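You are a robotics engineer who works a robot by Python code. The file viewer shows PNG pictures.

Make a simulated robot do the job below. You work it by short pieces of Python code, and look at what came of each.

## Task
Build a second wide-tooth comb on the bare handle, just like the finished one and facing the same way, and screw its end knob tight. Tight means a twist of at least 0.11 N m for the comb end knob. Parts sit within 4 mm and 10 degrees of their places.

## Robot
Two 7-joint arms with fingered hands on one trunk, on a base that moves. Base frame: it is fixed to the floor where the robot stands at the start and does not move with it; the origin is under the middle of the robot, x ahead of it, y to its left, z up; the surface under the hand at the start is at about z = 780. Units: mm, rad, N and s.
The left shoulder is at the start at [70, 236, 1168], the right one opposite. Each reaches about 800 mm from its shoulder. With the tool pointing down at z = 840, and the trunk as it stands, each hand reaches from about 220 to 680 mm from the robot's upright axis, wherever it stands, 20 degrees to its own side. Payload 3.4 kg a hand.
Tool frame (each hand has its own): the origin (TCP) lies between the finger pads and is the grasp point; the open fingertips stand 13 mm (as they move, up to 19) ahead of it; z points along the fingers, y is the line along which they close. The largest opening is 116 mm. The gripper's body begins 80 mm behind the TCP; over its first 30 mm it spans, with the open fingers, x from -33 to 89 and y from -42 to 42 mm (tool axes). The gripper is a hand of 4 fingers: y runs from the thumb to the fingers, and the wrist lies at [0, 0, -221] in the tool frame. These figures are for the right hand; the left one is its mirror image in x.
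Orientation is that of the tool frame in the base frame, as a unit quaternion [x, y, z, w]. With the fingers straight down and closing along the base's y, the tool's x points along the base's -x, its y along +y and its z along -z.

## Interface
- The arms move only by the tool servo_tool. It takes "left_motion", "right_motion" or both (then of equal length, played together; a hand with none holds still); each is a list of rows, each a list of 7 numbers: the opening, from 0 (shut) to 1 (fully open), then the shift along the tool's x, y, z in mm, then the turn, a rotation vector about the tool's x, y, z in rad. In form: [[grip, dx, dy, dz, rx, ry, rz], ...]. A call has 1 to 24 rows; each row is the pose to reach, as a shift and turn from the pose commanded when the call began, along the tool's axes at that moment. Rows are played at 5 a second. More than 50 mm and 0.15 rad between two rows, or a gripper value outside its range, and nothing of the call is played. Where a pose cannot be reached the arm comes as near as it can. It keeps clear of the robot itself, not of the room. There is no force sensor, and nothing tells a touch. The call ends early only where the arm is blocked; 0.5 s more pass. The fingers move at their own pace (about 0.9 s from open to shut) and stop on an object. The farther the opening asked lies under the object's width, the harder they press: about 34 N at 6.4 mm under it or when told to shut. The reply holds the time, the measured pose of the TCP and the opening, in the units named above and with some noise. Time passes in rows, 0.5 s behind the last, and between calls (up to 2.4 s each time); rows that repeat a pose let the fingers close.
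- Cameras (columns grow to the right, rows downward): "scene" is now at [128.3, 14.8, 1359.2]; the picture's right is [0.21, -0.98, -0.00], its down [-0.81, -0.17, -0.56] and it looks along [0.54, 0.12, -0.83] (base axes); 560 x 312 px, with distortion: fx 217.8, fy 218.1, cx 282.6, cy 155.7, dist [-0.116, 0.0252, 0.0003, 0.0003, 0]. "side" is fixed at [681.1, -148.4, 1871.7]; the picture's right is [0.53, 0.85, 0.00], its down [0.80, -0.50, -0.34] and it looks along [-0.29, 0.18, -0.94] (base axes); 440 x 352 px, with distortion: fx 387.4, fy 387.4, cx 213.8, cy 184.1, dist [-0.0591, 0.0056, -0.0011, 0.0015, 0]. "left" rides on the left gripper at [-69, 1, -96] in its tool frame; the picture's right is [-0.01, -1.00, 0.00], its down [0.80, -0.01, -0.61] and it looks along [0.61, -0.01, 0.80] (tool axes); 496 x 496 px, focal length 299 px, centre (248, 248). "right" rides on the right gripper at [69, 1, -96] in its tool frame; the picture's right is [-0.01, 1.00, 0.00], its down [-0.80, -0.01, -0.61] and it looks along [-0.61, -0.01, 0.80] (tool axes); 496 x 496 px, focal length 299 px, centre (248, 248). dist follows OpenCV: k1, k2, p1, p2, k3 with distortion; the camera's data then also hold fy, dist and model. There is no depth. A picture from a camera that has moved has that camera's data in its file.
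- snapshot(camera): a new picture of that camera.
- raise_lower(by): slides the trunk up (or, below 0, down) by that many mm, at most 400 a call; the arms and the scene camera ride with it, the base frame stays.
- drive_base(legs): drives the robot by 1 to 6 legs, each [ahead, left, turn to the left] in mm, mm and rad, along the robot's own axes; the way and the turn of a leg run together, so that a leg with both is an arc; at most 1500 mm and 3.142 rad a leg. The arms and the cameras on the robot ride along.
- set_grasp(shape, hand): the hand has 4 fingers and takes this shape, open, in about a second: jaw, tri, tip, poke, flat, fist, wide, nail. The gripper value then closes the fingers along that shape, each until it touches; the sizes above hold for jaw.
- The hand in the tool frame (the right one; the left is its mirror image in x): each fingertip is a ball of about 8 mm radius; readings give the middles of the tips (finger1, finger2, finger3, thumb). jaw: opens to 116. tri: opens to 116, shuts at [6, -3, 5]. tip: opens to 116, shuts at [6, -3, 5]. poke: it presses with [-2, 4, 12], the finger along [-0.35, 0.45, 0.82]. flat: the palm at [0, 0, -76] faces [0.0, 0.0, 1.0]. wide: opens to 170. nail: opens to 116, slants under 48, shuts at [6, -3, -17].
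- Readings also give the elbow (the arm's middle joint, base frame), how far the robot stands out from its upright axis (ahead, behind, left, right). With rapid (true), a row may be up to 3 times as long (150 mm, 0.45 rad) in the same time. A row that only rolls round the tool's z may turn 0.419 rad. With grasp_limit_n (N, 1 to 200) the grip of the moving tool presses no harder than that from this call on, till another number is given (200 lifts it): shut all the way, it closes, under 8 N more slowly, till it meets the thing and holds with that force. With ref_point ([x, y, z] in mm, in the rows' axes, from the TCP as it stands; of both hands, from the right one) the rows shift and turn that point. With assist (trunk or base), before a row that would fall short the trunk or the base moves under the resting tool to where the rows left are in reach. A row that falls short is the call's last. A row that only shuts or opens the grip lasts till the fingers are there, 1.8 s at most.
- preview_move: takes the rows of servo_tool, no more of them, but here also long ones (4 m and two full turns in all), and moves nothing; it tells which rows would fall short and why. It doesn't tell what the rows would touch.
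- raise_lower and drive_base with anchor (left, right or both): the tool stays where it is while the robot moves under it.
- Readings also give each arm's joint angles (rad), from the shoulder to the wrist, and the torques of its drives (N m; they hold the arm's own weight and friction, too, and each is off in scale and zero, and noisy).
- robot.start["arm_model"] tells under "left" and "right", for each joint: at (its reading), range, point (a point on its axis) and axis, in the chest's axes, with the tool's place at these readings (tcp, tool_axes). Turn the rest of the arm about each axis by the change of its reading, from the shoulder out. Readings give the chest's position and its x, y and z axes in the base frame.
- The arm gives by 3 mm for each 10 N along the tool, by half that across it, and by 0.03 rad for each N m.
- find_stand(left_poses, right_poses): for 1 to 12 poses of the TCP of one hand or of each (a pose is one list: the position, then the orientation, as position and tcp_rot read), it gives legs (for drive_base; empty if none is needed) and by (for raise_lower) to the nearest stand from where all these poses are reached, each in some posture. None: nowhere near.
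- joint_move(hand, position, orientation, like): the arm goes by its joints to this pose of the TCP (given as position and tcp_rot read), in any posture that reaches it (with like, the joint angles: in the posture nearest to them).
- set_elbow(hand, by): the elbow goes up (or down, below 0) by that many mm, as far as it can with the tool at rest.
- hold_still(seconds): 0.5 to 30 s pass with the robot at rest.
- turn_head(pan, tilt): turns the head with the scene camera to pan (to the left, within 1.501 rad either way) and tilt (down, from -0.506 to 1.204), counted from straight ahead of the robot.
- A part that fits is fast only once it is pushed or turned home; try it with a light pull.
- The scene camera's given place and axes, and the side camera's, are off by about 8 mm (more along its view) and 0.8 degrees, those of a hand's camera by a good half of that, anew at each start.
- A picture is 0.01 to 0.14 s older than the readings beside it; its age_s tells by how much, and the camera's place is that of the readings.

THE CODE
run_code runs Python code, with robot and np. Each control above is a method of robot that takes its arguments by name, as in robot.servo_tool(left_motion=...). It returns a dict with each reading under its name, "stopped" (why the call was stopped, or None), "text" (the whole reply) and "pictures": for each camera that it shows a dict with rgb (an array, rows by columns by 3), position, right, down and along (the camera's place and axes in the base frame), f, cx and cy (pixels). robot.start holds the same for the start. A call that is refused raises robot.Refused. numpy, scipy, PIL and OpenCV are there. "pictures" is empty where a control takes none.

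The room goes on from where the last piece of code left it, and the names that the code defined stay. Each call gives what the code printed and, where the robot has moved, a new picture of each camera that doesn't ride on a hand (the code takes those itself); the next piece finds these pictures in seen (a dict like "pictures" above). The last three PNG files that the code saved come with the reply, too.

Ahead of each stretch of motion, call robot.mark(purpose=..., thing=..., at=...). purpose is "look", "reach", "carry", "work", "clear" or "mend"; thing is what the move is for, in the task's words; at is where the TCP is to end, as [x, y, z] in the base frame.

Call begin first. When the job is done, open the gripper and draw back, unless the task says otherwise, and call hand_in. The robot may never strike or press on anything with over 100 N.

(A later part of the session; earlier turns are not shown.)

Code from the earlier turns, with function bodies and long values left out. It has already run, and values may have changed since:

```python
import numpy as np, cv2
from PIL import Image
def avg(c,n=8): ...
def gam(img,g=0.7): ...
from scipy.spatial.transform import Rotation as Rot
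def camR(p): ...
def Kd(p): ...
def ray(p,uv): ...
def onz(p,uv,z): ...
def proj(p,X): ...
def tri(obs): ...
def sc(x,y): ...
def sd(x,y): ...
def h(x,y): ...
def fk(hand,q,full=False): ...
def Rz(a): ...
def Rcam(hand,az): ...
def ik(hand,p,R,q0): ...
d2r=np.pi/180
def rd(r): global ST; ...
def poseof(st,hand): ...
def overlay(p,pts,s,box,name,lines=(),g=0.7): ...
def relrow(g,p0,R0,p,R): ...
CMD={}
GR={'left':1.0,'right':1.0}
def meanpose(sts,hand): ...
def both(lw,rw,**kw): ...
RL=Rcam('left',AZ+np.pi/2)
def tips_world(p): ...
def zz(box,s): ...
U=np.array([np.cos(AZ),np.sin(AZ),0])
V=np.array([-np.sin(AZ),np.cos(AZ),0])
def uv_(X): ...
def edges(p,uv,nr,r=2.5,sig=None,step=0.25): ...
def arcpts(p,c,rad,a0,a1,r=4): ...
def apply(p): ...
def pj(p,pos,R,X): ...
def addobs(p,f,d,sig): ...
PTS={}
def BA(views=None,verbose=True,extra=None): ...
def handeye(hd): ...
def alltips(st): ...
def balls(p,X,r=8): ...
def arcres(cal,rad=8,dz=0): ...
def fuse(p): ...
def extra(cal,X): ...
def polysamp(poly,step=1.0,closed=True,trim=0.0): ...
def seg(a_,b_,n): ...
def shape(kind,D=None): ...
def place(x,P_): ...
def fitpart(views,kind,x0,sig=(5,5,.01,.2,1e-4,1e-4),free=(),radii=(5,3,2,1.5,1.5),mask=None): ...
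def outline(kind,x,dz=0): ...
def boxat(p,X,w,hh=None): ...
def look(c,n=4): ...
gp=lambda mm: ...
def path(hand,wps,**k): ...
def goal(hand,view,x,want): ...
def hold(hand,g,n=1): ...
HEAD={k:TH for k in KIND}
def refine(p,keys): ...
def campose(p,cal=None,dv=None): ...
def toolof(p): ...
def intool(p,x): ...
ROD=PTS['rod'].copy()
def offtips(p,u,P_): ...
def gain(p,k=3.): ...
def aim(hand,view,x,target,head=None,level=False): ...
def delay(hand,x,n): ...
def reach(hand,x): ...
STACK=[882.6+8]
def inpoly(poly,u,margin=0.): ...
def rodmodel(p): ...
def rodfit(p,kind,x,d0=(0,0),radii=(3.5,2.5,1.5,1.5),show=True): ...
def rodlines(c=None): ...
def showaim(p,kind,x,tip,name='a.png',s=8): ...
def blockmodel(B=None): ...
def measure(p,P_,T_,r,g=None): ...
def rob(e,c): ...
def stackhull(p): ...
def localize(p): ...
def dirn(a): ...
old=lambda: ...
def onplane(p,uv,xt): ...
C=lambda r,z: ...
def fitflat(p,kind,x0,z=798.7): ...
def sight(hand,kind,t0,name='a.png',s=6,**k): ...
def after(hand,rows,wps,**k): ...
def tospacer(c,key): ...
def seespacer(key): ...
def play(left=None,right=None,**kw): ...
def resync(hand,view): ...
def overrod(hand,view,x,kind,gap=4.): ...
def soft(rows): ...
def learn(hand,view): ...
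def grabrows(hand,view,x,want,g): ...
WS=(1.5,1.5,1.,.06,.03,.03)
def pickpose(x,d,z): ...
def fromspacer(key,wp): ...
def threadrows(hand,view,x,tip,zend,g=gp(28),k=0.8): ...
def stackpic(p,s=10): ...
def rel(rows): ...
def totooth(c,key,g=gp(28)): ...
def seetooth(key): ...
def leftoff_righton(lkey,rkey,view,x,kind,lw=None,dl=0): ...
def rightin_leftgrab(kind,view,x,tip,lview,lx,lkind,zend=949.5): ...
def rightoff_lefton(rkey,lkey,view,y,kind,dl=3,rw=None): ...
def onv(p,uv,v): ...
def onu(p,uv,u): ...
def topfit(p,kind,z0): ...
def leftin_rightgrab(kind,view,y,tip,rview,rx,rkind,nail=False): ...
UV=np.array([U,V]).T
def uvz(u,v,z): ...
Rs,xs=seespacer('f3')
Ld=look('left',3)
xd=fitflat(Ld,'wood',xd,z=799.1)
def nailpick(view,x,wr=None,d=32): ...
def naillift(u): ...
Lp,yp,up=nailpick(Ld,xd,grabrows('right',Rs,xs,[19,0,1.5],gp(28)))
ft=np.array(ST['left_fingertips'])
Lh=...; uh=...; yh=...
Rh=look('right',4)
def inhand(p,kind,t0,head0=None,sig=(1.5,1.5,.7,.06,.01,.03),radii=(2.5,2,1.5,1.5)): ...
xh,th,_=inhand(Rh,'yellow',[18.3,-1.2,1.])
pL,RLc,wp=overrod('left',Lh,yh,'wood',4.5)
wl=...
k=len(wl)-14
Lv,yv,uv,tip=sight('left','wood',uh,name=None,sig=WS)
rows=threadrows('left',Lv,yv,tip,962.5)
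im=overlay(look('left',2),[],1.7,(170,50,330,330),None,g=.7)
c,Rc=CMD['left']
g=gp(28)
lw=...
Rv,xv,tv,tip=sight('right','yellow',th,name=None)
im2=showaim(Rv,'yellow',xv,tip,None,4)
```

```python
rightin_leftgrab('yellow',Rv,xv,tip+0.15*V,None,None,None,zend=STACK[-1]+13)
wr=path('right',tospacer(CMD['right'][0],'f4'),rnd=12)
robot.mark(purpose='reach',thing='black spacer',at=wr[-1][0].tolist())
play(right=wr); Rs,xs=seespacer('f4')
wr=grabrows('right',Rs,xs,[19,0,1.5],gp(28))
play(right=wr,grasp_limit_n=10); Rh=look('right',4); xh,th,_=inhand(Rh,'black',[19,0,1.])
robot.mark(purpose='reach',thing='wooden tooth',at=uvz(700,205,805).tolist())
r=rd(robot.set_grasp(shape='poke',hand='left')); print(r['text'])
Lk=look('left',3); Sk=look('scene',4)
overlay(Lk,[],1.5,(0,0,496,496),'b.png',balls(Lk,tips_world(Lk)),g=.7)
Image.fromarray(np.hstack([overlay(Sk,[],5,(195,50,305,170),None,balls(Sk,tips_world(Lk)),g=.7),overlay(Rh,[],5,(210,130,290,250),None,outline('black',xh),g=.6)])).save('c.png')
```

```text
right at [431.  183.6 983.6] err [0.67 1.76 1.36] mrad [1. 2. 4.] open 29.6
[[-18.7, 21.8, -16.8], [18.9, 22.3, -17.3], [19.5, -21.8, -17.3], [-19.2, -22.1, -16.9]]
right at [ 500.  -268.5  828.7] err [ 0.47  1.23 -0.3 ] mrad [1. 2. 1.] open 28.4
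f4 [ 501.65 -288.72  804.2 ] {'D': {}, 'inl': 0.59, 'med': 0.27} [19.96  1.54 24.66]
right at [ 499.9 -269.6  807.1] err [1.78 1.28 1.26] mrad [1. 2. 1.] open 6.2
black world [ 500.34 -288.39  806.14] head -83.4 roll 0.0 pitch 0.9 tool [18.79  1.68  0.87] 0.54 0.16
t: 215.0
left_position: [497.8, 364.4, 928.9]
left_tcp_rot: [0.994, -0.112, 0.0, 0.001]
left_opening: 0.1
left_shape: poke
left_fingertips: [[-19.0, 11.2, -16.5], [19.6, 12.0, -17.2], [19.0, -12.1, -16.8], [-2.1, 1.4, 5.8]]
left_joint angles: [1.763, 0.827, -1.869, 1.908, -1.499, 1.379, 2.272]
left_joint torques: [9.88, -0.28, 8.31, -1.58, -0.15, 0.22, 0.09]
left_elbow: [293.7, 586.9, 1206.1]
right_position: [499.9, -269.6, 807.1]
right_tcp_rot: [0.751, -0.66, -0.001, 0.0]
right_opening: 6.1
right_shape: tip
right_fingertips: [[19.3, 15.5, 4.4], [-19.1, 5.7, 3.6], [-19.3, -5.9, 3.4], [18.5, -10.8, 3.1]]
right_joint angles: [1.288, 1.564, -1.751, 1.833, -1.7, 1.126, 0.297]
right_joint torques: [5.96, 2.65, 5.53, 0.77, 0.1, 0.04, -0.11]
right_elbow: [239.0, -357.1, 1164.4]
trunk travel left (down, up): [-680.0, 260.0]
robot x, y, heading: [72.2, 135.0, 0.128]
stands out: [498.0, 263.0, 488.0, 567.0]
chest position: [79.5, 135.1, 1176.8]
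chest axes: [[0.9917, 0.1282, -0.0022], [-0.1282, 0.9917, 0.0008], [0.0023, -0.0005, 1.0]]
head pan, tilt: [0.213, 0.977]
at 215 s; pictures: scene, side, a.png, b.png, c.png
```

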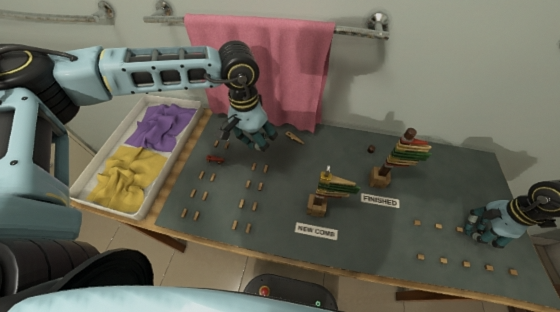

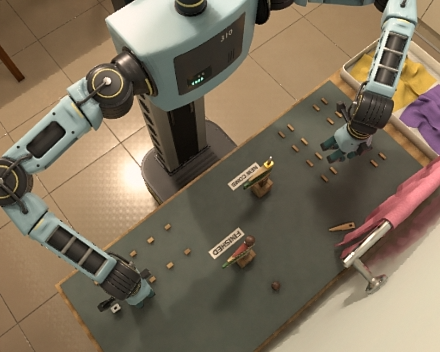

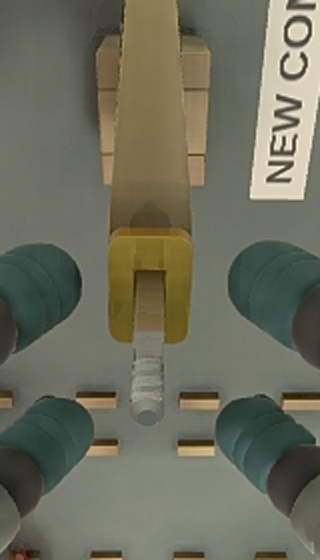

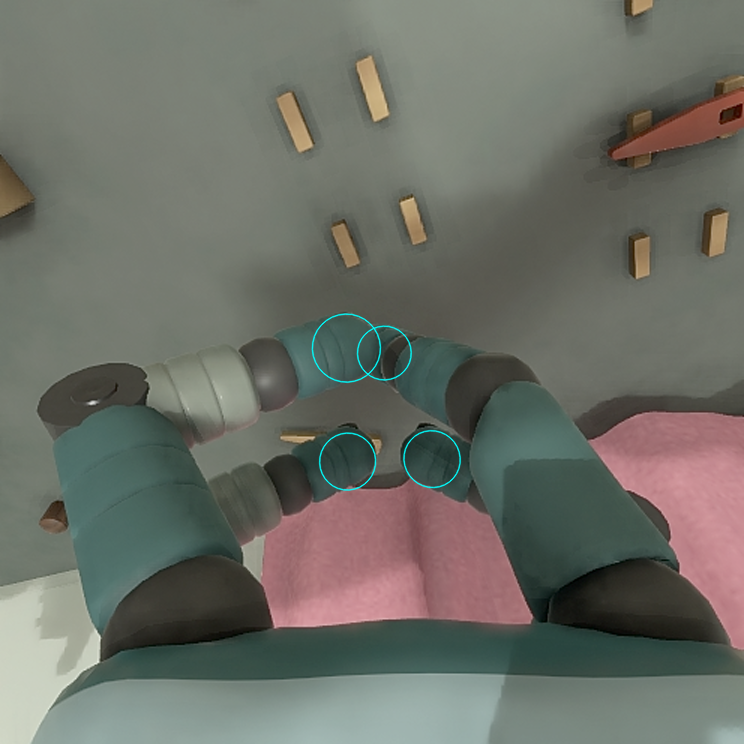

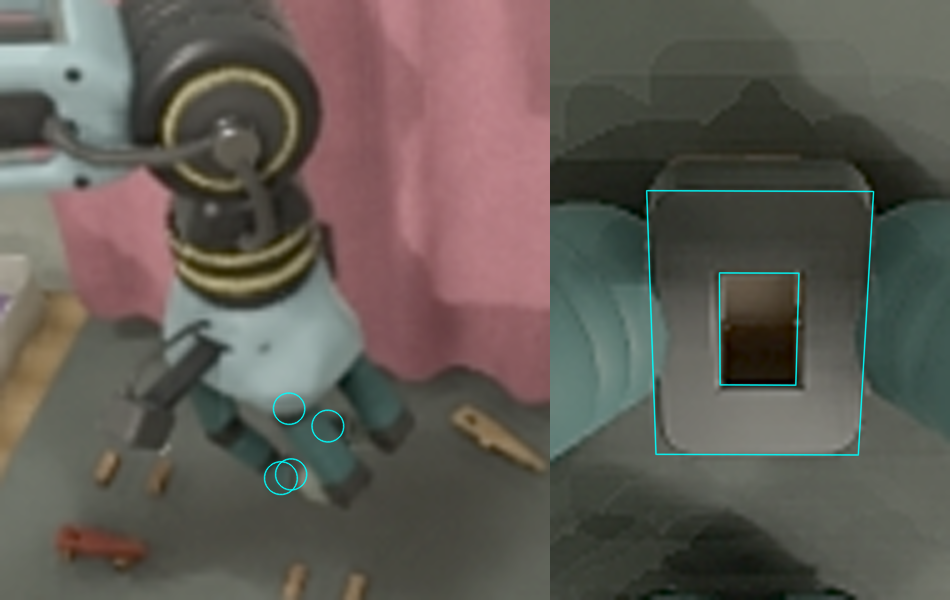

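```python
GR['left']=1.0
RP=Rot.from_rotvec(-28*d2r*V).as_matrix()@Rz(np.pi/2)@RL; BALL=np.array(ST['left_fingertips'][3])
hole=np.r_[PTS['C'][:2],799.2]; pre=hole+[0,0,28]-12*U-RP@BALL
print(robot.preview_move(left_motion=[relrow(1.,*CMD['left'],pre,RP)])['text'])
wl=soft(path('left',[(pre+[0,0,25]-35*U,RP,0.),(pre,RP,0.)],rnd=10,vmax=36)); print(rel(wl))
robot.mark(purpose='reach',thing='wooden tooth',at=pre.tolist())
r=play(wl); print(ST['left_opening'],ST['left_fingertips'],ST['left_joint angles'])
Lk=look('left',4); xc=fitflat(Lk,'wood',np.r_[hole,HEAD['C'],0,0],z=799.2)
overlay(Lk,[],3,(90,110,420,400),'a.png',outline('wood',xc)+balls(Lk,tips_world(Lk)[3:]),g=.7)
```

```text
every row is in reach
left fingertips at the last pose, as now bent (base frame): [[626.0, 305.0, 839.0], [659.0, 309.0, 857.0], [656.0, 332.0, 857.0], [650.0, 317.0, 827.0]]
[[98, 185, 924], [116, 174, 912], [138, 160, 898], [161, 147, 883], [183, 133, 868], [207, 124, 852], [225, 124, 840], [231, 124, 835], [234, 124, 833]]
left at [649.2 319.9 832.1] err [-0.03  1.46 -1.21] mrad [ 0. -1.  5.] open 0.1
0.1 [[-19.4, 13.1, -20.9], [18.9, 12.2, -20.2], [19.0, -12.0, -20.5], [-0.8, 1.2, 5.1]] [1.515, 0.478, -1.951, 1.522, -2.128, 0.972, 2.89]
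[660.57 318.34 798.66] head -110.7 {'D': {}, 'inl': 1.0, 'med': 0.12} [-5.82  2.63 35.15]
at 218 s; pictures: scene, side, a.png
```

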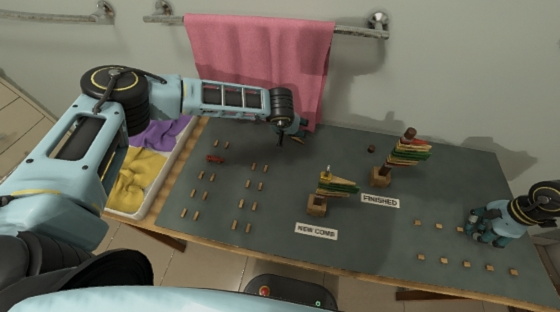

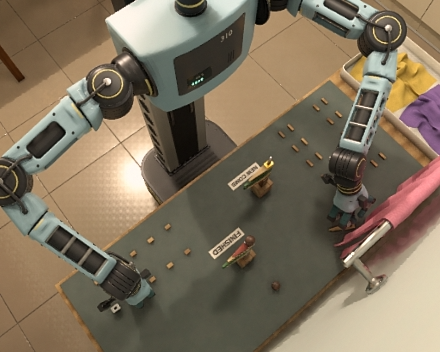

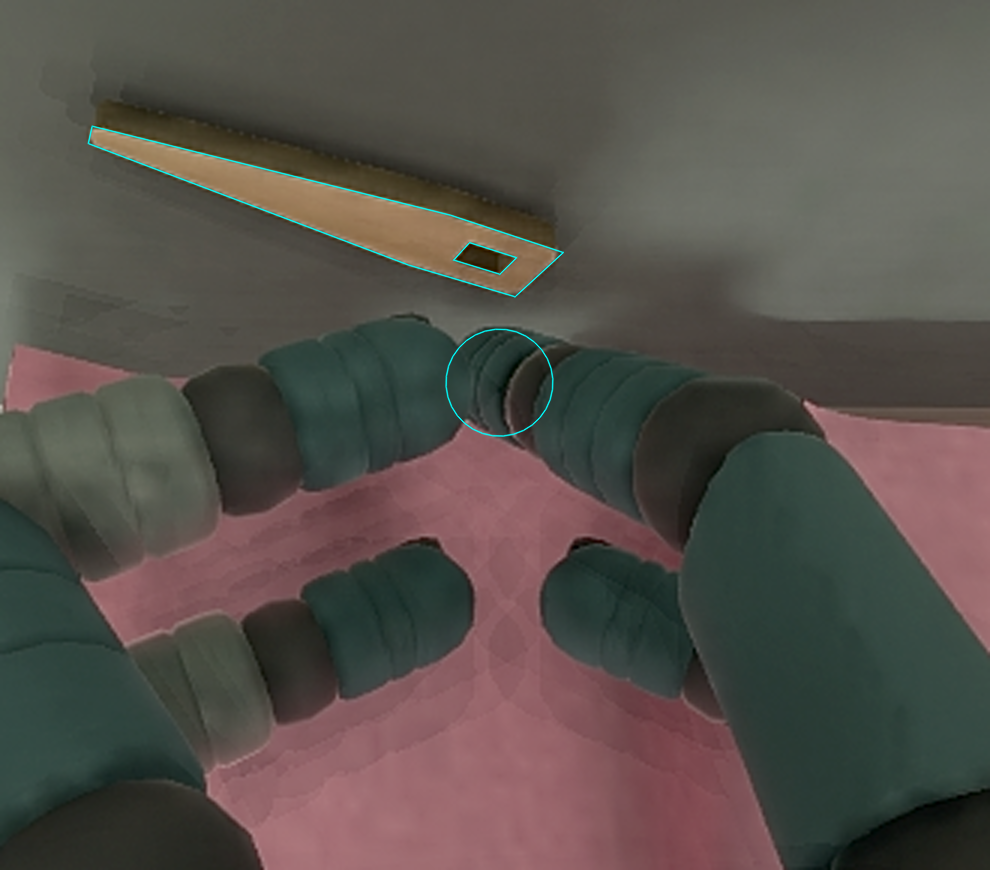

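```python
BALL=np.array([-1.4,1.3,5.4]); pm,Rm=toolof(Lk); b0=pm+Rm@BALL; c,Rc=CMD['left']
d=np.array([661.2,318.4,803.8])-b0; print(d)
rows=[(c+d*[.6,.6,.35],Rc,0.),(c+d*[1,1,.7],Rc,0.),(c+d*[1,1,.9],Rc,0.),(c+d,Rc,0.),(c+d,Rc,0.)]
ballcmd=c+d+Rc@BALL
def dragpose(du,dv,yaw): 
    R=Rz(yaw*d2r)@Rc; return (ballcmd+du*U+dv*V-R@BALL,R,0.)
rows+=[dragpose(-3,1,0),dragpose(-9,3,-1),dragpose(-17,6,-3),dragpose(-25,9,-5)]
robot.mark(purpose='work',thing='wooden tooth',at=rows[-1][0].tolist())
r=play(rows); print(ST['left_fingertips'],ST['left_joint angles'],ST['left_joint torques'])
Lk2=look('left',4); bw=tips_world(Lk2)[3]; print('ball',bw)
overlay(Lk2,[],3,(60,110,420,360),'a.png',outline('wood',xc)+balls(Lk2,[bw]),g=.7)
```

```text
[ 10.82   0.03 -23.19]
left at [633.9 324.4 811.1] err [-0.31  0.06  0.98] mrad [ 2. -2. -0.] open 0.1
[[-19.4, 13.1, -20.9], [18.9, 12.2, -20.2], [19.0, -12.0, -20.5], [-1.6, 1.0, 5.2]] [1.504, 0.525, -2.002, 1.578, -2.171, 0.895, 2.857] [10.9, 0.41, 6.0, -0.41, -0.09, 0.09, 0.17]
ball [634.98 323.46 805.76]
at 221 s; pictures: scene, side, a.png
```

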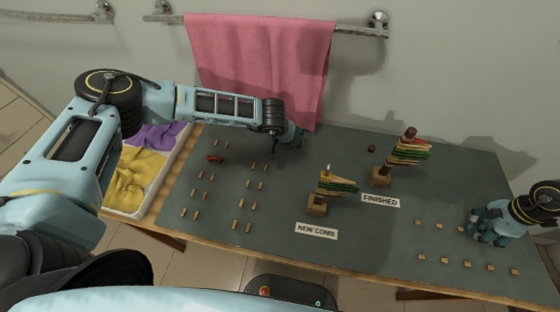

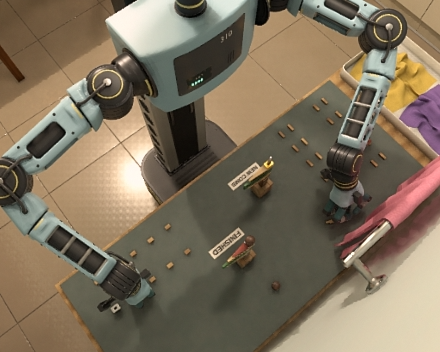

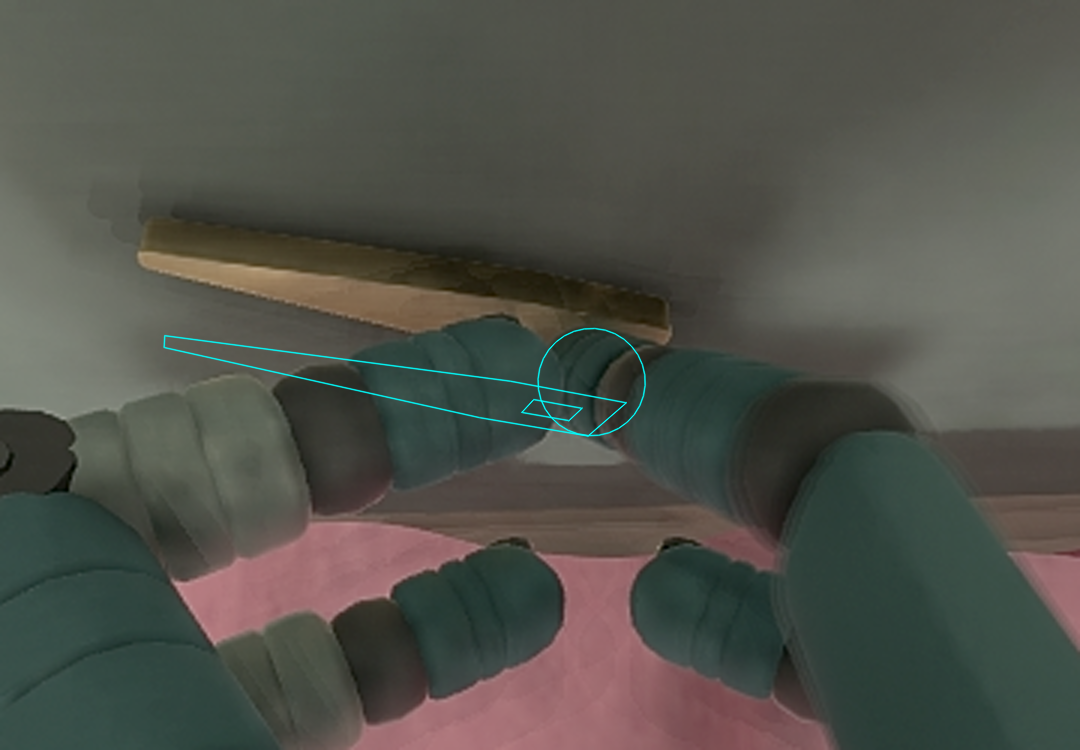

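```python
rows=[dragpose(*q) for q in ((-32,12,-8),(-44,17,-12),(-57,22,-17),(-70,27,-22),(-80,31,-26),(-85,33,-28))]
e=rows[-1]; rows+=[e,(e[0]+[0,0,8],e[1],0.)]
holeguess=uvz(697-85,232+33,799); up=np.r_[(holeguess+33*dirn(-100*d2r))[:2],860]; Rup=Rz(-5*d2r)@RL
rows=after('left',rows,[(up,Rup,0.)],wmax=.145); print(len(rows))
robot.mark(purpose='work',thing='wooden tooth',at=e[0].tolist())
r=play(rows); print(ST['left_joint angles'])
Lk3=look('left',4); Dk=look('side',4)
Image.fromarray(np.hstack([overlay(Lk3,[],1.2,(0,0,496,496),None,g=.7)[:595],overlay(Dk,[],5,(280,140,399,259),None,g=.8)])).save('a.png')
```

```text
19
left at [567.4 309.3 860.8] err [-0.24  1.18  0.8 ] mrad [1. 1. 2.] open 0.1
[1.712, 0.435, -2.049, 1.487, -1.396, 1.168, 0.899]
at 227 s; pictures: scene, side, a.png
```

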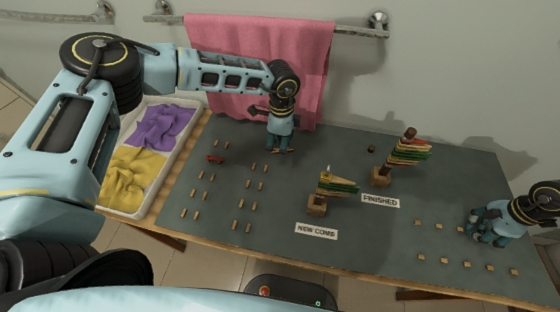

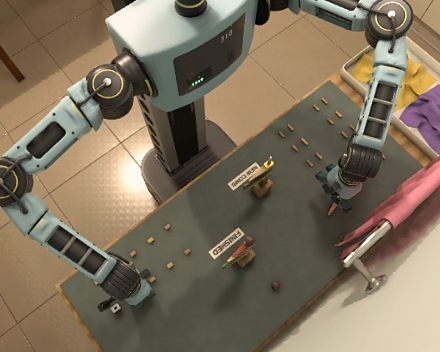

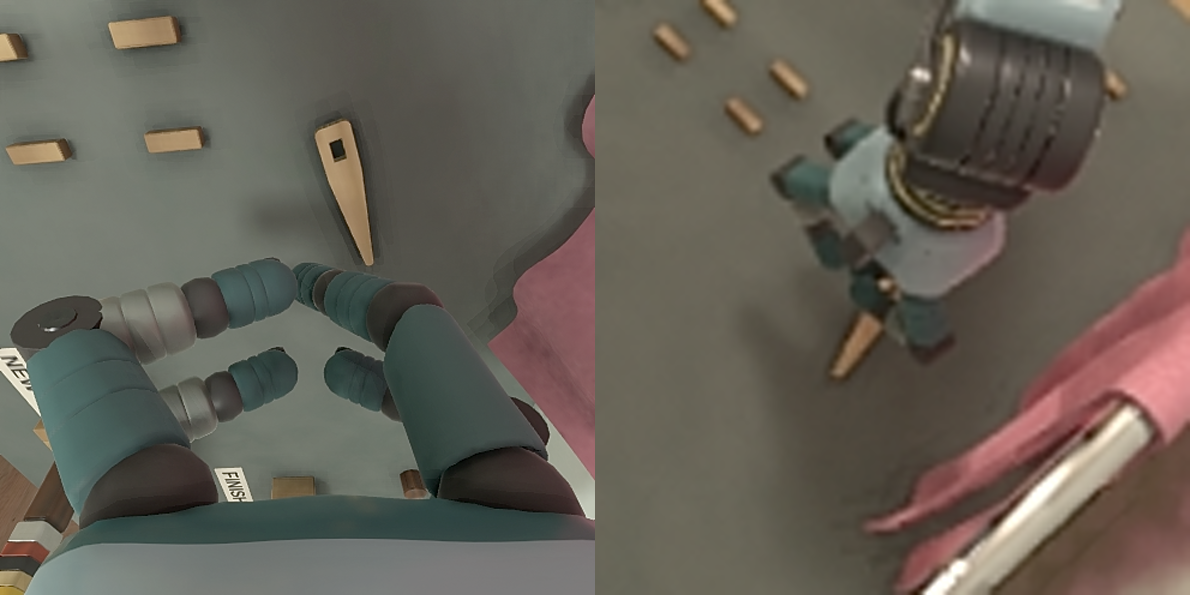

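```python
z12=zz((0,0),1.2); a_=onz(Lk3,z12(338,150),799.1); b_=onz(Lk3,z12(371,264),799.1)
xc=fitflat(Lk3,'wood',np.r_[a_,np.arctan2(*(b_-a_)[1::-1]),0,0],z=799.1)
print('hole',xc[:3]@UV,'far knuckle',(xc[:3]+61*dirn(xc[3])+70*dirn(xc[3]+np.pi/2))@UV)
pC,RC=pickpose(xc,32,802)
robot.mark(purpose='reach',thing='wooden tooth',at=pC.tolist())
rd(robot.set_grasp(shape='nail',hand='left')); GR['left']=1.
play(hold('left',gp(28),2)+soft(path('left',[(pC+[0,0,25],RC,gp(28)),(pC,RC,gp(28))],rnd=8,vmax=28)))
Ld=look('left',3); xc=fitflat(Ld,'wood',xc,z=799.1)
overlay(Ld,[],1.5,(0,100,496,420),'a.png',outline('wood',xc),g=.7)
```

```text
[579.07 342.81 799.27] head -67.5 {'D': {}, 'inl': 0.99, 'med': 0.16} [-33.75 -13.34  61.76]
hole [617.94 266.45] far knuckle [701.46 225.89]
left at [591.3 313.2 802.1] err [-0.   -0.04  0.1 ] mrad [-1. -2.  2.] open 28.0
[578.39 342.17 799.34] head -67.5 {'D': {}, 'inl': 0.93, 'med': 0.16} [-31.68   0.32   2.96]
at 232 s; pictures: scene, side, a.png
```

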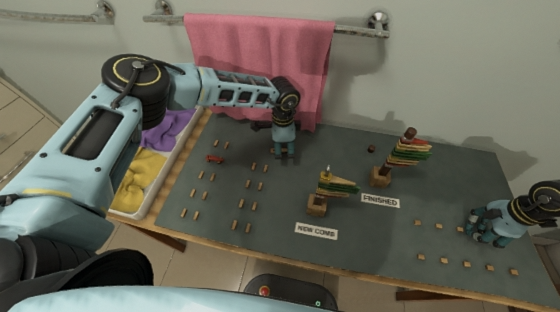

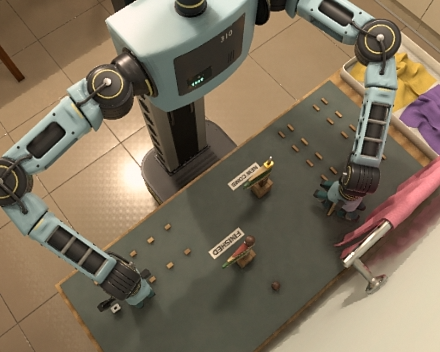

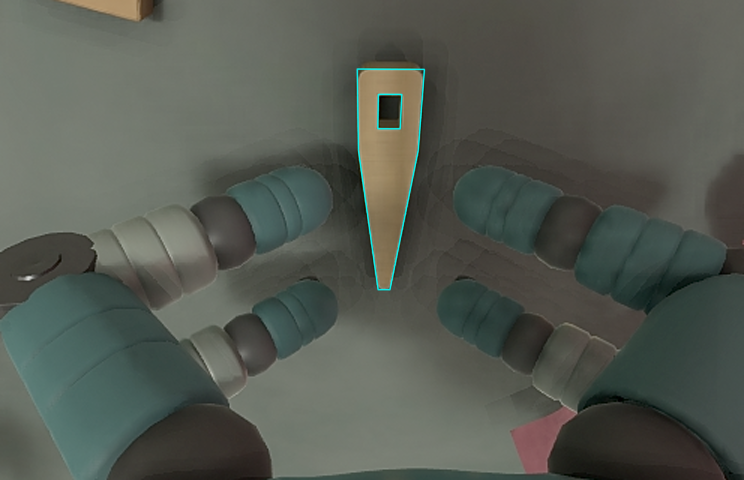

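```python
Lp,yp,up=nailpick(Ld,xc)
ft=np.array(ST['left_fingertips']); print('near gap',ft[0,1]-ft[3,1])
if ft[0,1]-ft[3,1]<24.5: Lh,yh,uh=naillift(up)
else: Lh=Lp; yh=yp
Image.fromarray(np.hstack([overlay(Lp,[],2,(170,110,350,350),None,g=.7),overlay(Lh,[],2,(170,110,350,350),None,outline('wood',yh),g=.7)])).save('a.png')
```

```text
left at [591.  314.3 784.5] err [-0.13  1.48  0.86] mrad [ 2. -4.  2.] open 7.7
235.3 [[-18.7, 10.3, -18.4], [18.9, 8.4, -18.0], [18.2, -8.4, -18.3], [-19.8, -11.3, -19.4]]
wood world [577.65 343.17 798.22] head -67.5 roll -0.2 pitch -0.9 tool [-32.29   0.13 -13.96] 0.55 0.16
near gap 21.6
left at [590.8 314.8 811.3] err [-0.33  1.98 -0.34] mrad [-1. -2.  2.] open 5.8
[[-19.1, 10.8, -17.4], [18.9, 8.4, -18.0], [19.3, -7.9, -18.1], [-19.9, -11.1, -17.9]]
wood world [578.72 342.62 823.35] head -67.3 roll -0.5 pitch -0.1 tool [-30.82  -0.08 -12.12] 0.61 0.16
at 238 s; pictures: scene, side, a.png
```

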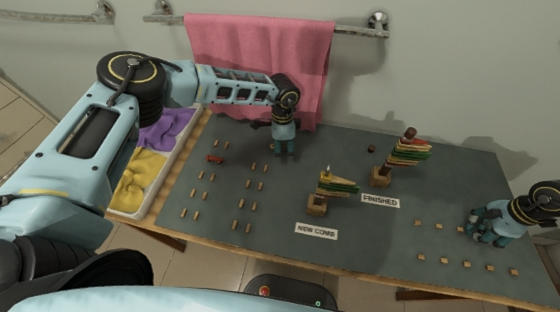

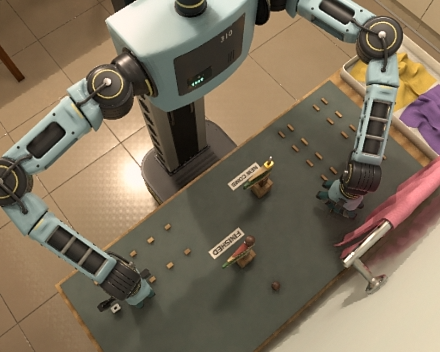

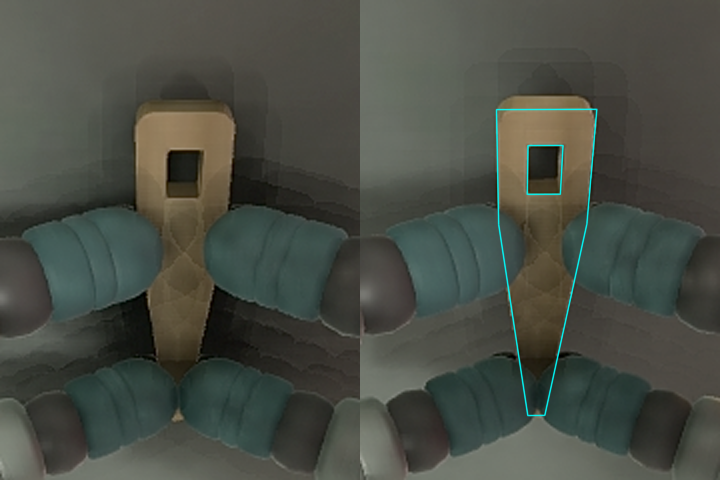

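```python
pL,RLc,wp=overrod('left',Lh,yh,'wood',5); c,Rc=CMD['left']
wl=soft(path('left',[(c+[0,0,40]-25*U,Rc,0.)]+wp,rnd=8,vmax=38)); print(rel(wl))
robot.mark(purpose='carry',thing='wooden tooth',at=pL.tolist())
r=play(wl); print(ST['left_fingertips'])
Lv,yv,uv,tip=sight('left','wood',uh,s=5,sig=WS); learn('left',Lv); x=topfit(Lv,'yellow',STACK[-1]+2); print(STACK[-1])
```

```text
[[168, 125, 824], [152, 125, 848], [131, 118, 875], [109, 109, 902], [87, 100, 929], [66, 91, 955], [44, 82, 982], [22, 73, 1009], [2, 62, 1034], [0, 29, 1036], [0, -7, 1035], [0, -25, 1026], [0, -29, 1019], [0, -31, 1016]]
left at [ 435.8  135.5 1015.8] err [-1.01  0.2  -0.48] mrad [-4.  1.  2.] open 5.8
[[-19.1, 10.8, -17.4], [18.9, 8.4, -18.0], [19.3, -7.9, -18.1], [-19.9, -11.1, -17.9]]
dv [ 1.01  0.2  -0.21] [ 0.09 -0.63 -0.22] n 60
wood world [ 432.88  166.21 1027.16] head -83.0 roll -0.4 pitch -1.1 tool [-31.27  -0.18 -11.69] 0.61 0.23
rod tip off [ 0.23 -0.09] n 30 15 | hole - rod (u,v): -0.58 0.19 gap 4.2
OFF left [-0.21 -0.18 -0.66]
top [433.93 166.02 979.85] [-82.89  -0.02   1.53] {'D': {}, 'inl': 0.5, 'med': 0.09}
975.6
at 242 s; pictures: scene, side, a.png
```

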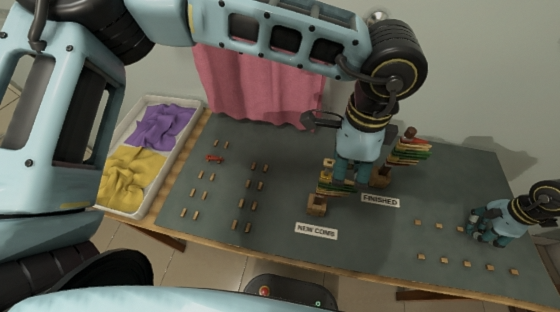

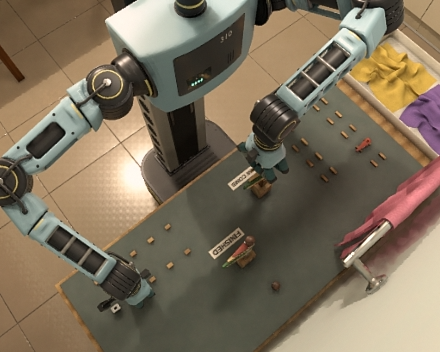

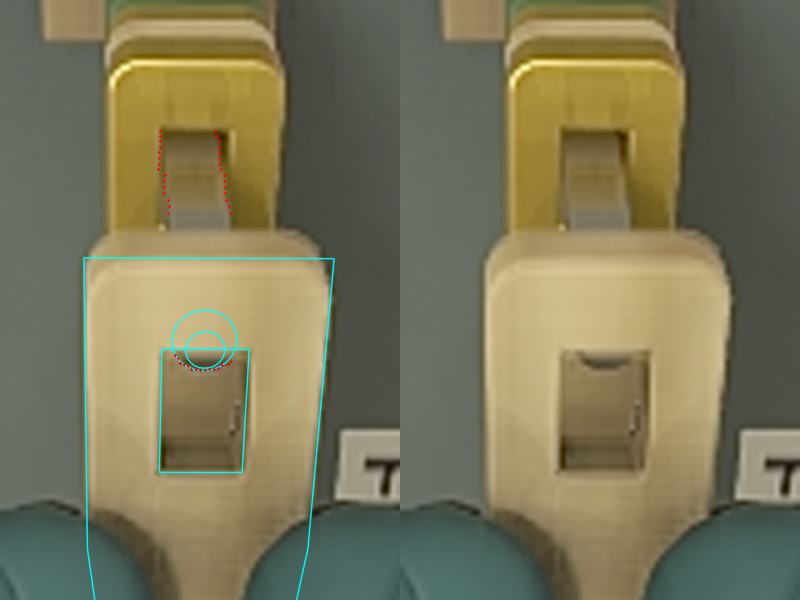

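```python
rows=threadrows('left',Lv,yv,tip,974.5)
robot.mark(purpose='carry',thing='wooden tooth',at=rows[-1][0].tolist())
play(rows); STACK.append(STACK[-1]+6); im=overlay(look('left',2),[],1.7,(170,50,330,330),None,g=.7)
wps=totooth(CMD['left'][0],'Rb'); tgtL=wps[-1][0]; wps=wps[:2]+[(tgtL+[0,0,35],RL,gp(28))]
r=leftoff_righton(None,'f4',Rh,xh,'black',lw=path('left',wps,rnd=12),dl=0)
robot.mark(purpose='reach',thing='red tooth',at=tgtL.tolist())
rd(robot.set_grasp(shape='tip',hand='left')); GR['left']=1.
play(hold('left',gp(28),2)+path('left',[(tgtL,RL,gp(28))],n=4))
Ls,xt=seetooth('Rb')
Rv,xv,tv,tip=sight('right','black',th,name=None); learn('right',Rv)
im2=showaim(Rv,'black',xv,tip,None,4); Image.fromarray(np.hstack([cv2.resize(im,(274,480)),im2,overlay(Ls,[],2,(180,100,340,340),None,outline('red',xt),g=.7)])).save('a.png')
```

```text
left at [437.3 136.  973.9] err [-0.1   0.78 -1.26] mrad [-4.  1. -3.] open 27.8
rows 14 18 least gap 305 reach 346 308
left at [486.7 498.9 862. ] err [-0.45  1.4  -2.  ] mrad [-6. -0. -1.] open 27.8
right at [ 432.7  184.7 1027.7] err [-0.94  1.83 -0.28] mrad [ 1.  4. -2.] open 5.7
left at [485.9 497.9 828.6] err [-1.25  0.4  -0.4 ] mrad [-6. -0. -1.] open 27.0
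Rb [483.84 525.63 807.3 ] head -82.7 {'D': {}, 'inl': 0.87, 'med': 0.23} [-27.75  -0.87  20.95]
dv [-0.47  0.06  0.03] [ 0.07  0.31 -0.1 ] n 46
black world [ 434.19  165.05 1027.32] head -81.8 roll 0.0 pitch 0.7 tool [18.56  1.43  0.62] 0.59 0.21
rod tip off [ 0.11 -0.17] n 19 16 | hole - rod (u,v): 0.70 -1.06 gap 4.4
OFF right [-0.58  0.75  0.  ]
at 254 s; pictures: scene, side, a.png
```

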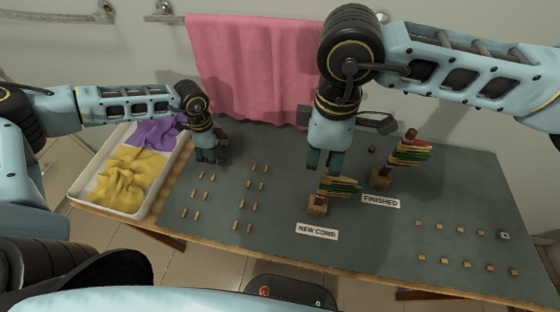

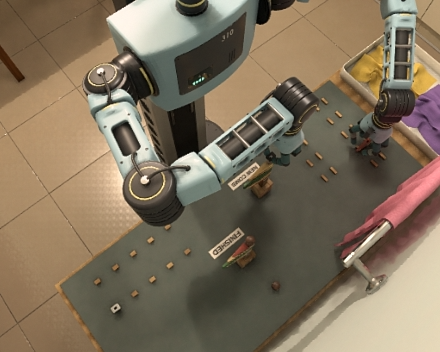

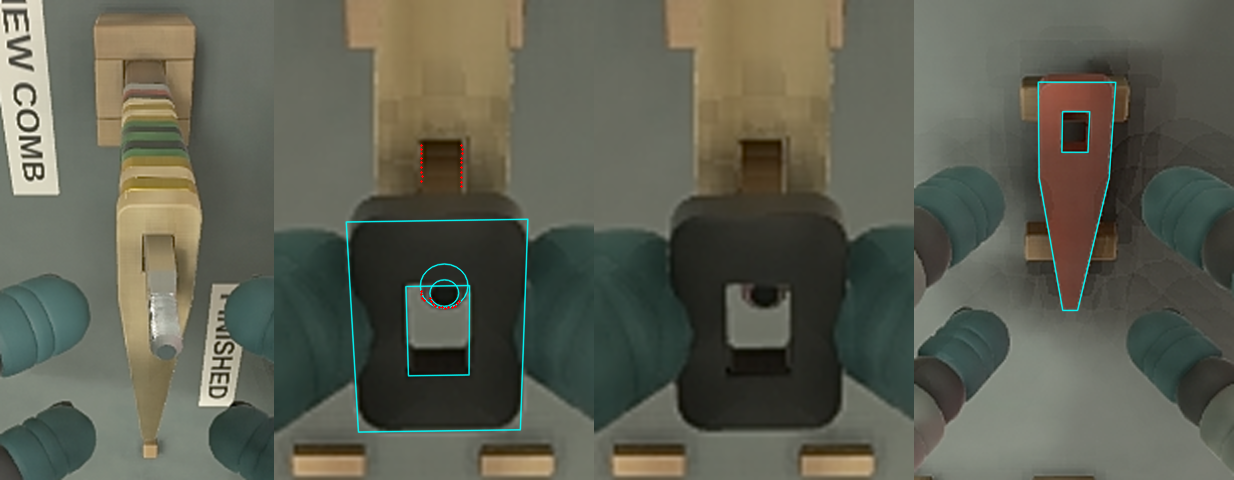

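```python
Lh,yh,uh=rightin_leftgrab('black',Rv,xv,tip,Ls,xt,'red',zend=STACK[-1]+13)
```

```text
left at [488.8 497.8 809.5] err [ 0.69  0.94 -0.15] mrad [-6. -0. -1.] open 9.3
right at [432.6 185.2 994.1] err [-0.62  1.55 -0.5 ] mrad [-2.  4.  6.] open 26.7
[[-19.3, 13.4, 4.5], [19.4, 8.1, 3.9], [19.3, -8.5, 3.8], [-18.6, -13.4, 4.7]]
red world [484.71 526.28 807.47] head -82.4 roll 0.0 pitch -0.4 tool [-29.38   0.13   1.31] 0.63 0.21
at 258 s; pictures: scene, side, a.png
```

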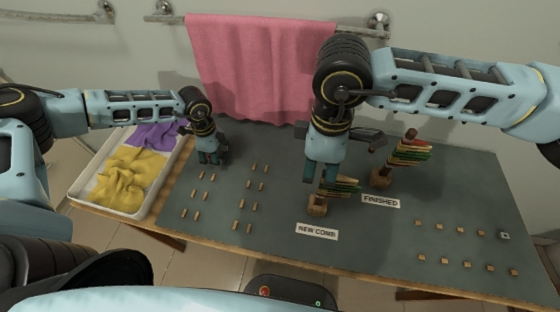

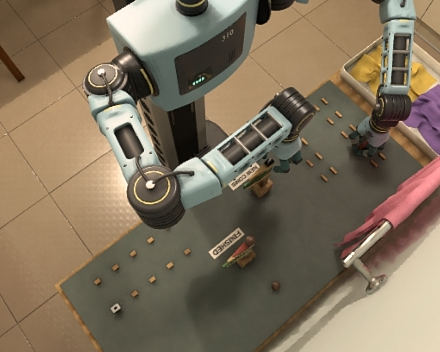

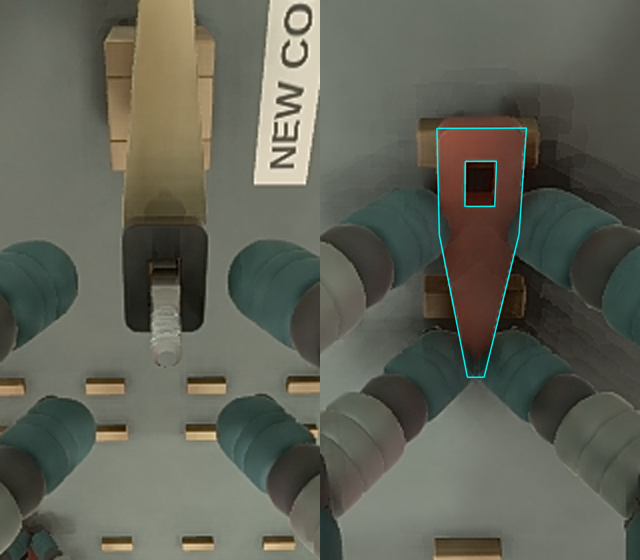

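```python
r=rightoff_lefton('f5','Rb',Lh,yh,'red',dl=0)
Rs,xs=seespacer('f5')
Lv,yv,uv,tip=sight('left','red',uh,name=None); learn('left',Lv); print(STACK[-1])
Image.fromarray(np.hstack([showaim(Lv,'red',yv,tip,None,4),overlay(Rs,[],4,(210,110,290,230),None,outline('white',xs),g=.8)])).save('a.png')
```

```text
rows 16 18 least gap 304 reach 342 313
left at [ 436.1  138.3 1029.1] err [-1.01  1.09 -0.45] mrad [ 1. -1.  3.] open 9.2
right at [ 508.8 -328.1  831.8] err [1.8  1.81 2.8 ] mrad [-2.  4.  1.] open 26.7
f5 [ 509.4  -348.63  808.83] {'D': {}, 'inl': 0.99, 'med': 0.22} [20.73  1.83 22.28]
dv [ 0.37 -0.83 -0.16] [-0.54 -0.25 -0.15] n 61
red world [ 432.87  166.67 1027.22] head -82.1 roll 0.0 pitch 1.6 tool [-29.56   0.14   1.53] 0.66 0.15
rod tip off [ 0.2 -0.2] n 8 22 | hole - rod (u,v): -0.50 0.75 gap 4.3
OFF left [-0.4   0.16 -0.84]
987.6
at 263 s; pictures: scene, side, a.png
```

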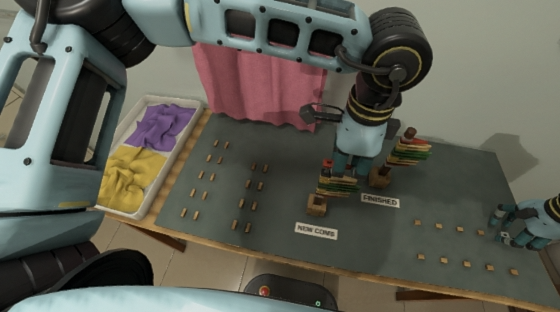

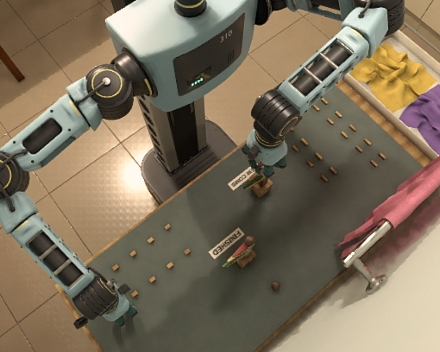

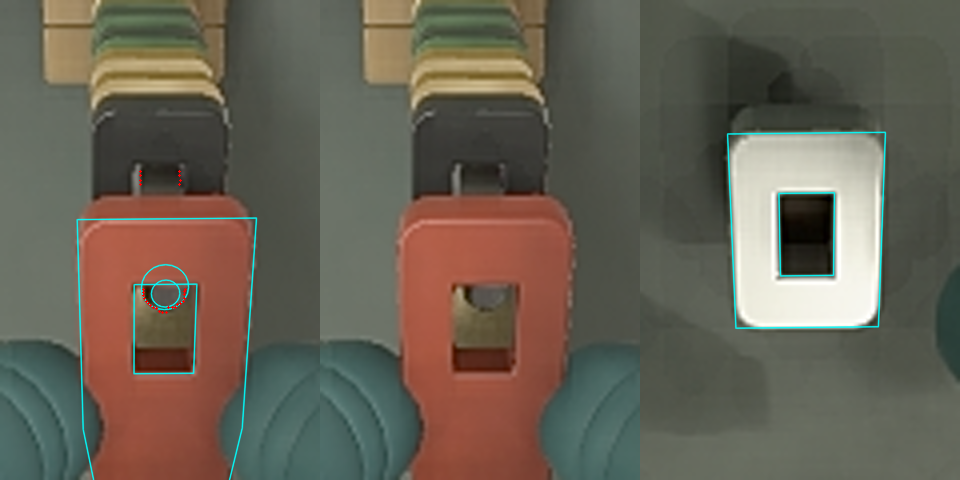

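```python
STACK[-1]+=1.5
Rh,xh,th=leftin_rightgrab('red',Lv,yv,tip,Rs,xs,'white')
print(len(STACK),STACK[-1])
```

```text
zend 1000.6
left at [436.2 137.5 999.7] err [-1.14  0.87 -1.74] mrad [3. 0. 3.] open 29.0
right at [ 507.5 -330.8  808.1] err [2.09 1.06 0.88] mrad [-2.  4.  1.] open 8.0
[[18.9, 15.2, 3.7], [-19.1, 5.1, 3.7], [-19.2, -5.6, 3.1], [19.4, -12.4, 4.4]]
white world [ 511.54 -348.6   807.72] head -83.4 roll 0.0 pitch 3.4 tool [18.09 -1.51  0.31] 0.53 0.28
18 995.1
at 266 s; pictures: scene, side, a.png
```

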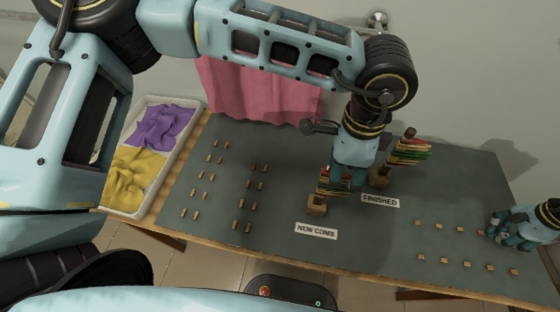

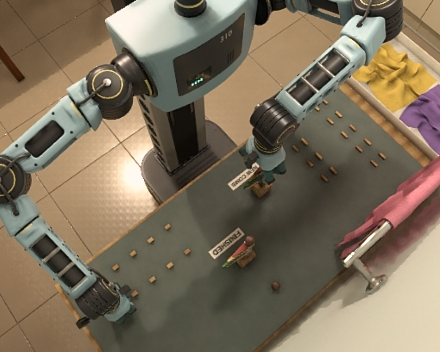

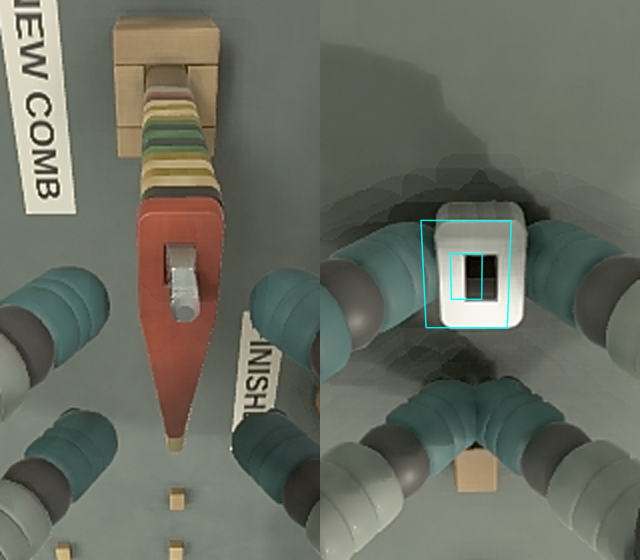

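```python
xh,th,_=inhand(Rh,'white',[18,1.3,.5])
c,Rc=CMD['left']
lw=path('left',[(np.r_[c[:2],1044],Rc,gp(28)),(ROD+195*V+[0,0,30],RL,gp(60))],rnd=12)
r=leftoff_righton(None,'f5',Rh,xh,'white',lw=lw,dl=0)
Rv,xv,tv,tip=sight('right','white',th,s=5); learn('right',Rv)
Lw=look('left',4); overlay(Lw,[],5,(200,270,310,420),'b.png',g=.7)
```

```text
white world [ 508.73 -349.19  808.28] head -82.7 roll -0.0 pitch 3.0 tool [18.32  1.36 -0.24] 0.54 0.34
rows 9 19 least gap 177 reach 311 308
left at [ 408.1  359.6 1047.7] err [-0.35  0.02  0.78] mrad [ 2. -1. -1.] open 59.2
right at [ 432.3  184.4 1031.5] err [-0.49  0.65  1.32] mrad [-2.  4.  2.] open 7.9
dv [-0.24  0.74 -0.08] [ 0.5   0.16 -0.15] n 45
white world [ 433.65  165.89 1031.66] head -82.5 roll 0.1 pitch 2.6 tool [18.6   1.08 -0.94] 0.59 0.16
rod tip off [0.16 0.3 ] n 4 0 | hole - rod (u,v): 0.22 -0.62 gap 5.7
OFF right [-0.47  0.73  0.55]
at 271 s; pictures: scene, side, a.png, b.png
```

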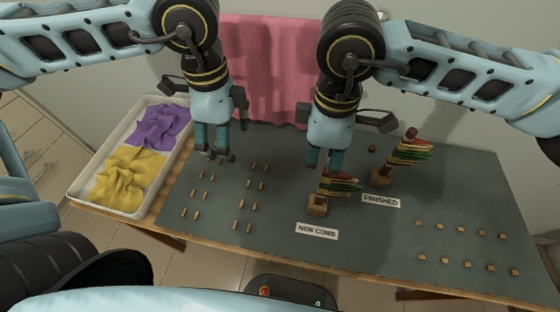

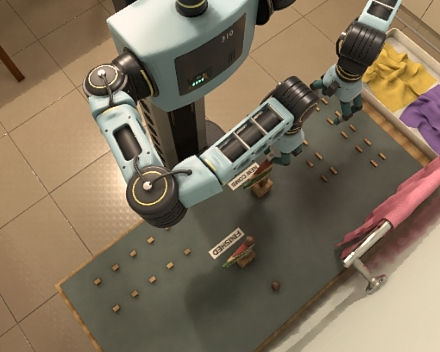

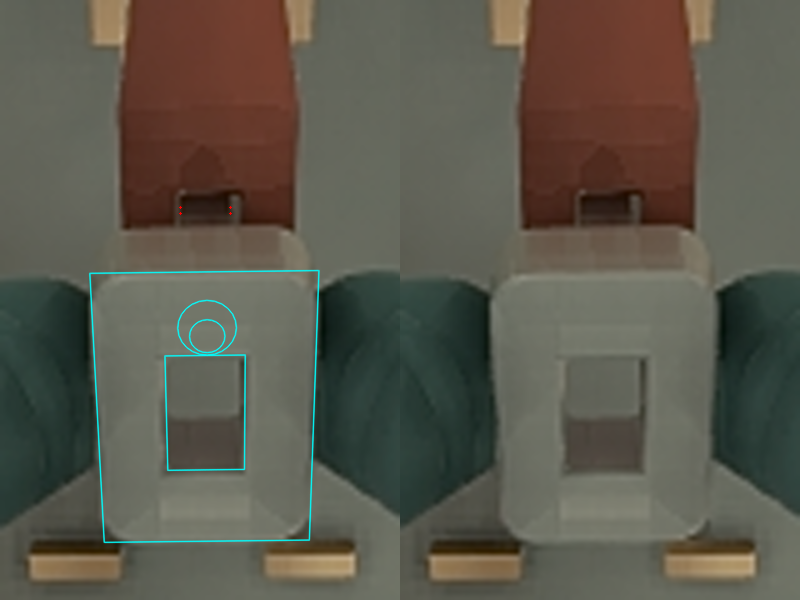

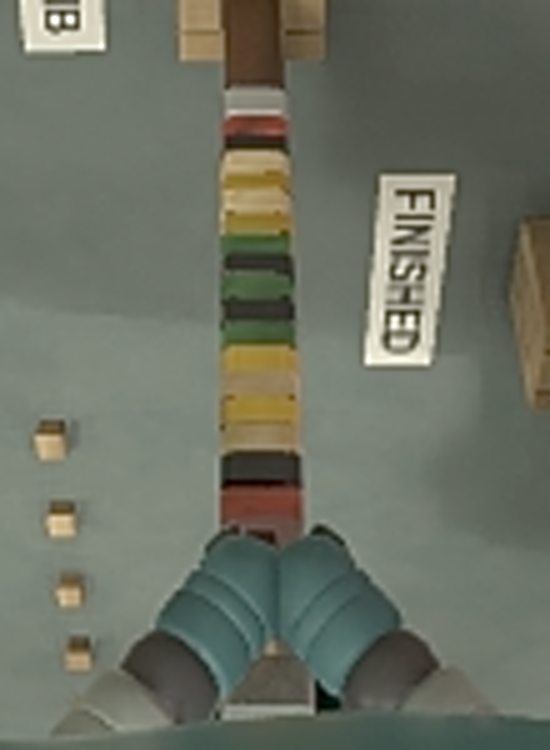

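```python
pl=look('left',6); pr=look('right',6); ps=look('scene',8); pd=look('side',8)
K0=np.array([683.8,42.9,805.])
im1=overlay(pl,[],2,(0,0,496,496),None); im2=overlay(pr,[],2,(0,0,496,496),None)
Image.fromarray(np.hstack([im1,im2])).save('a.png')
Image.fromarray(overlay(ps,[K0],3,(0,0,560,312),None)).save('b.png')
Image.fromarray(overlay(pd,[K0],3,(0,0,440,352),None)).save('c.png')
```

```text
at 271 s; pictures: a.png, b.png, c.png
```

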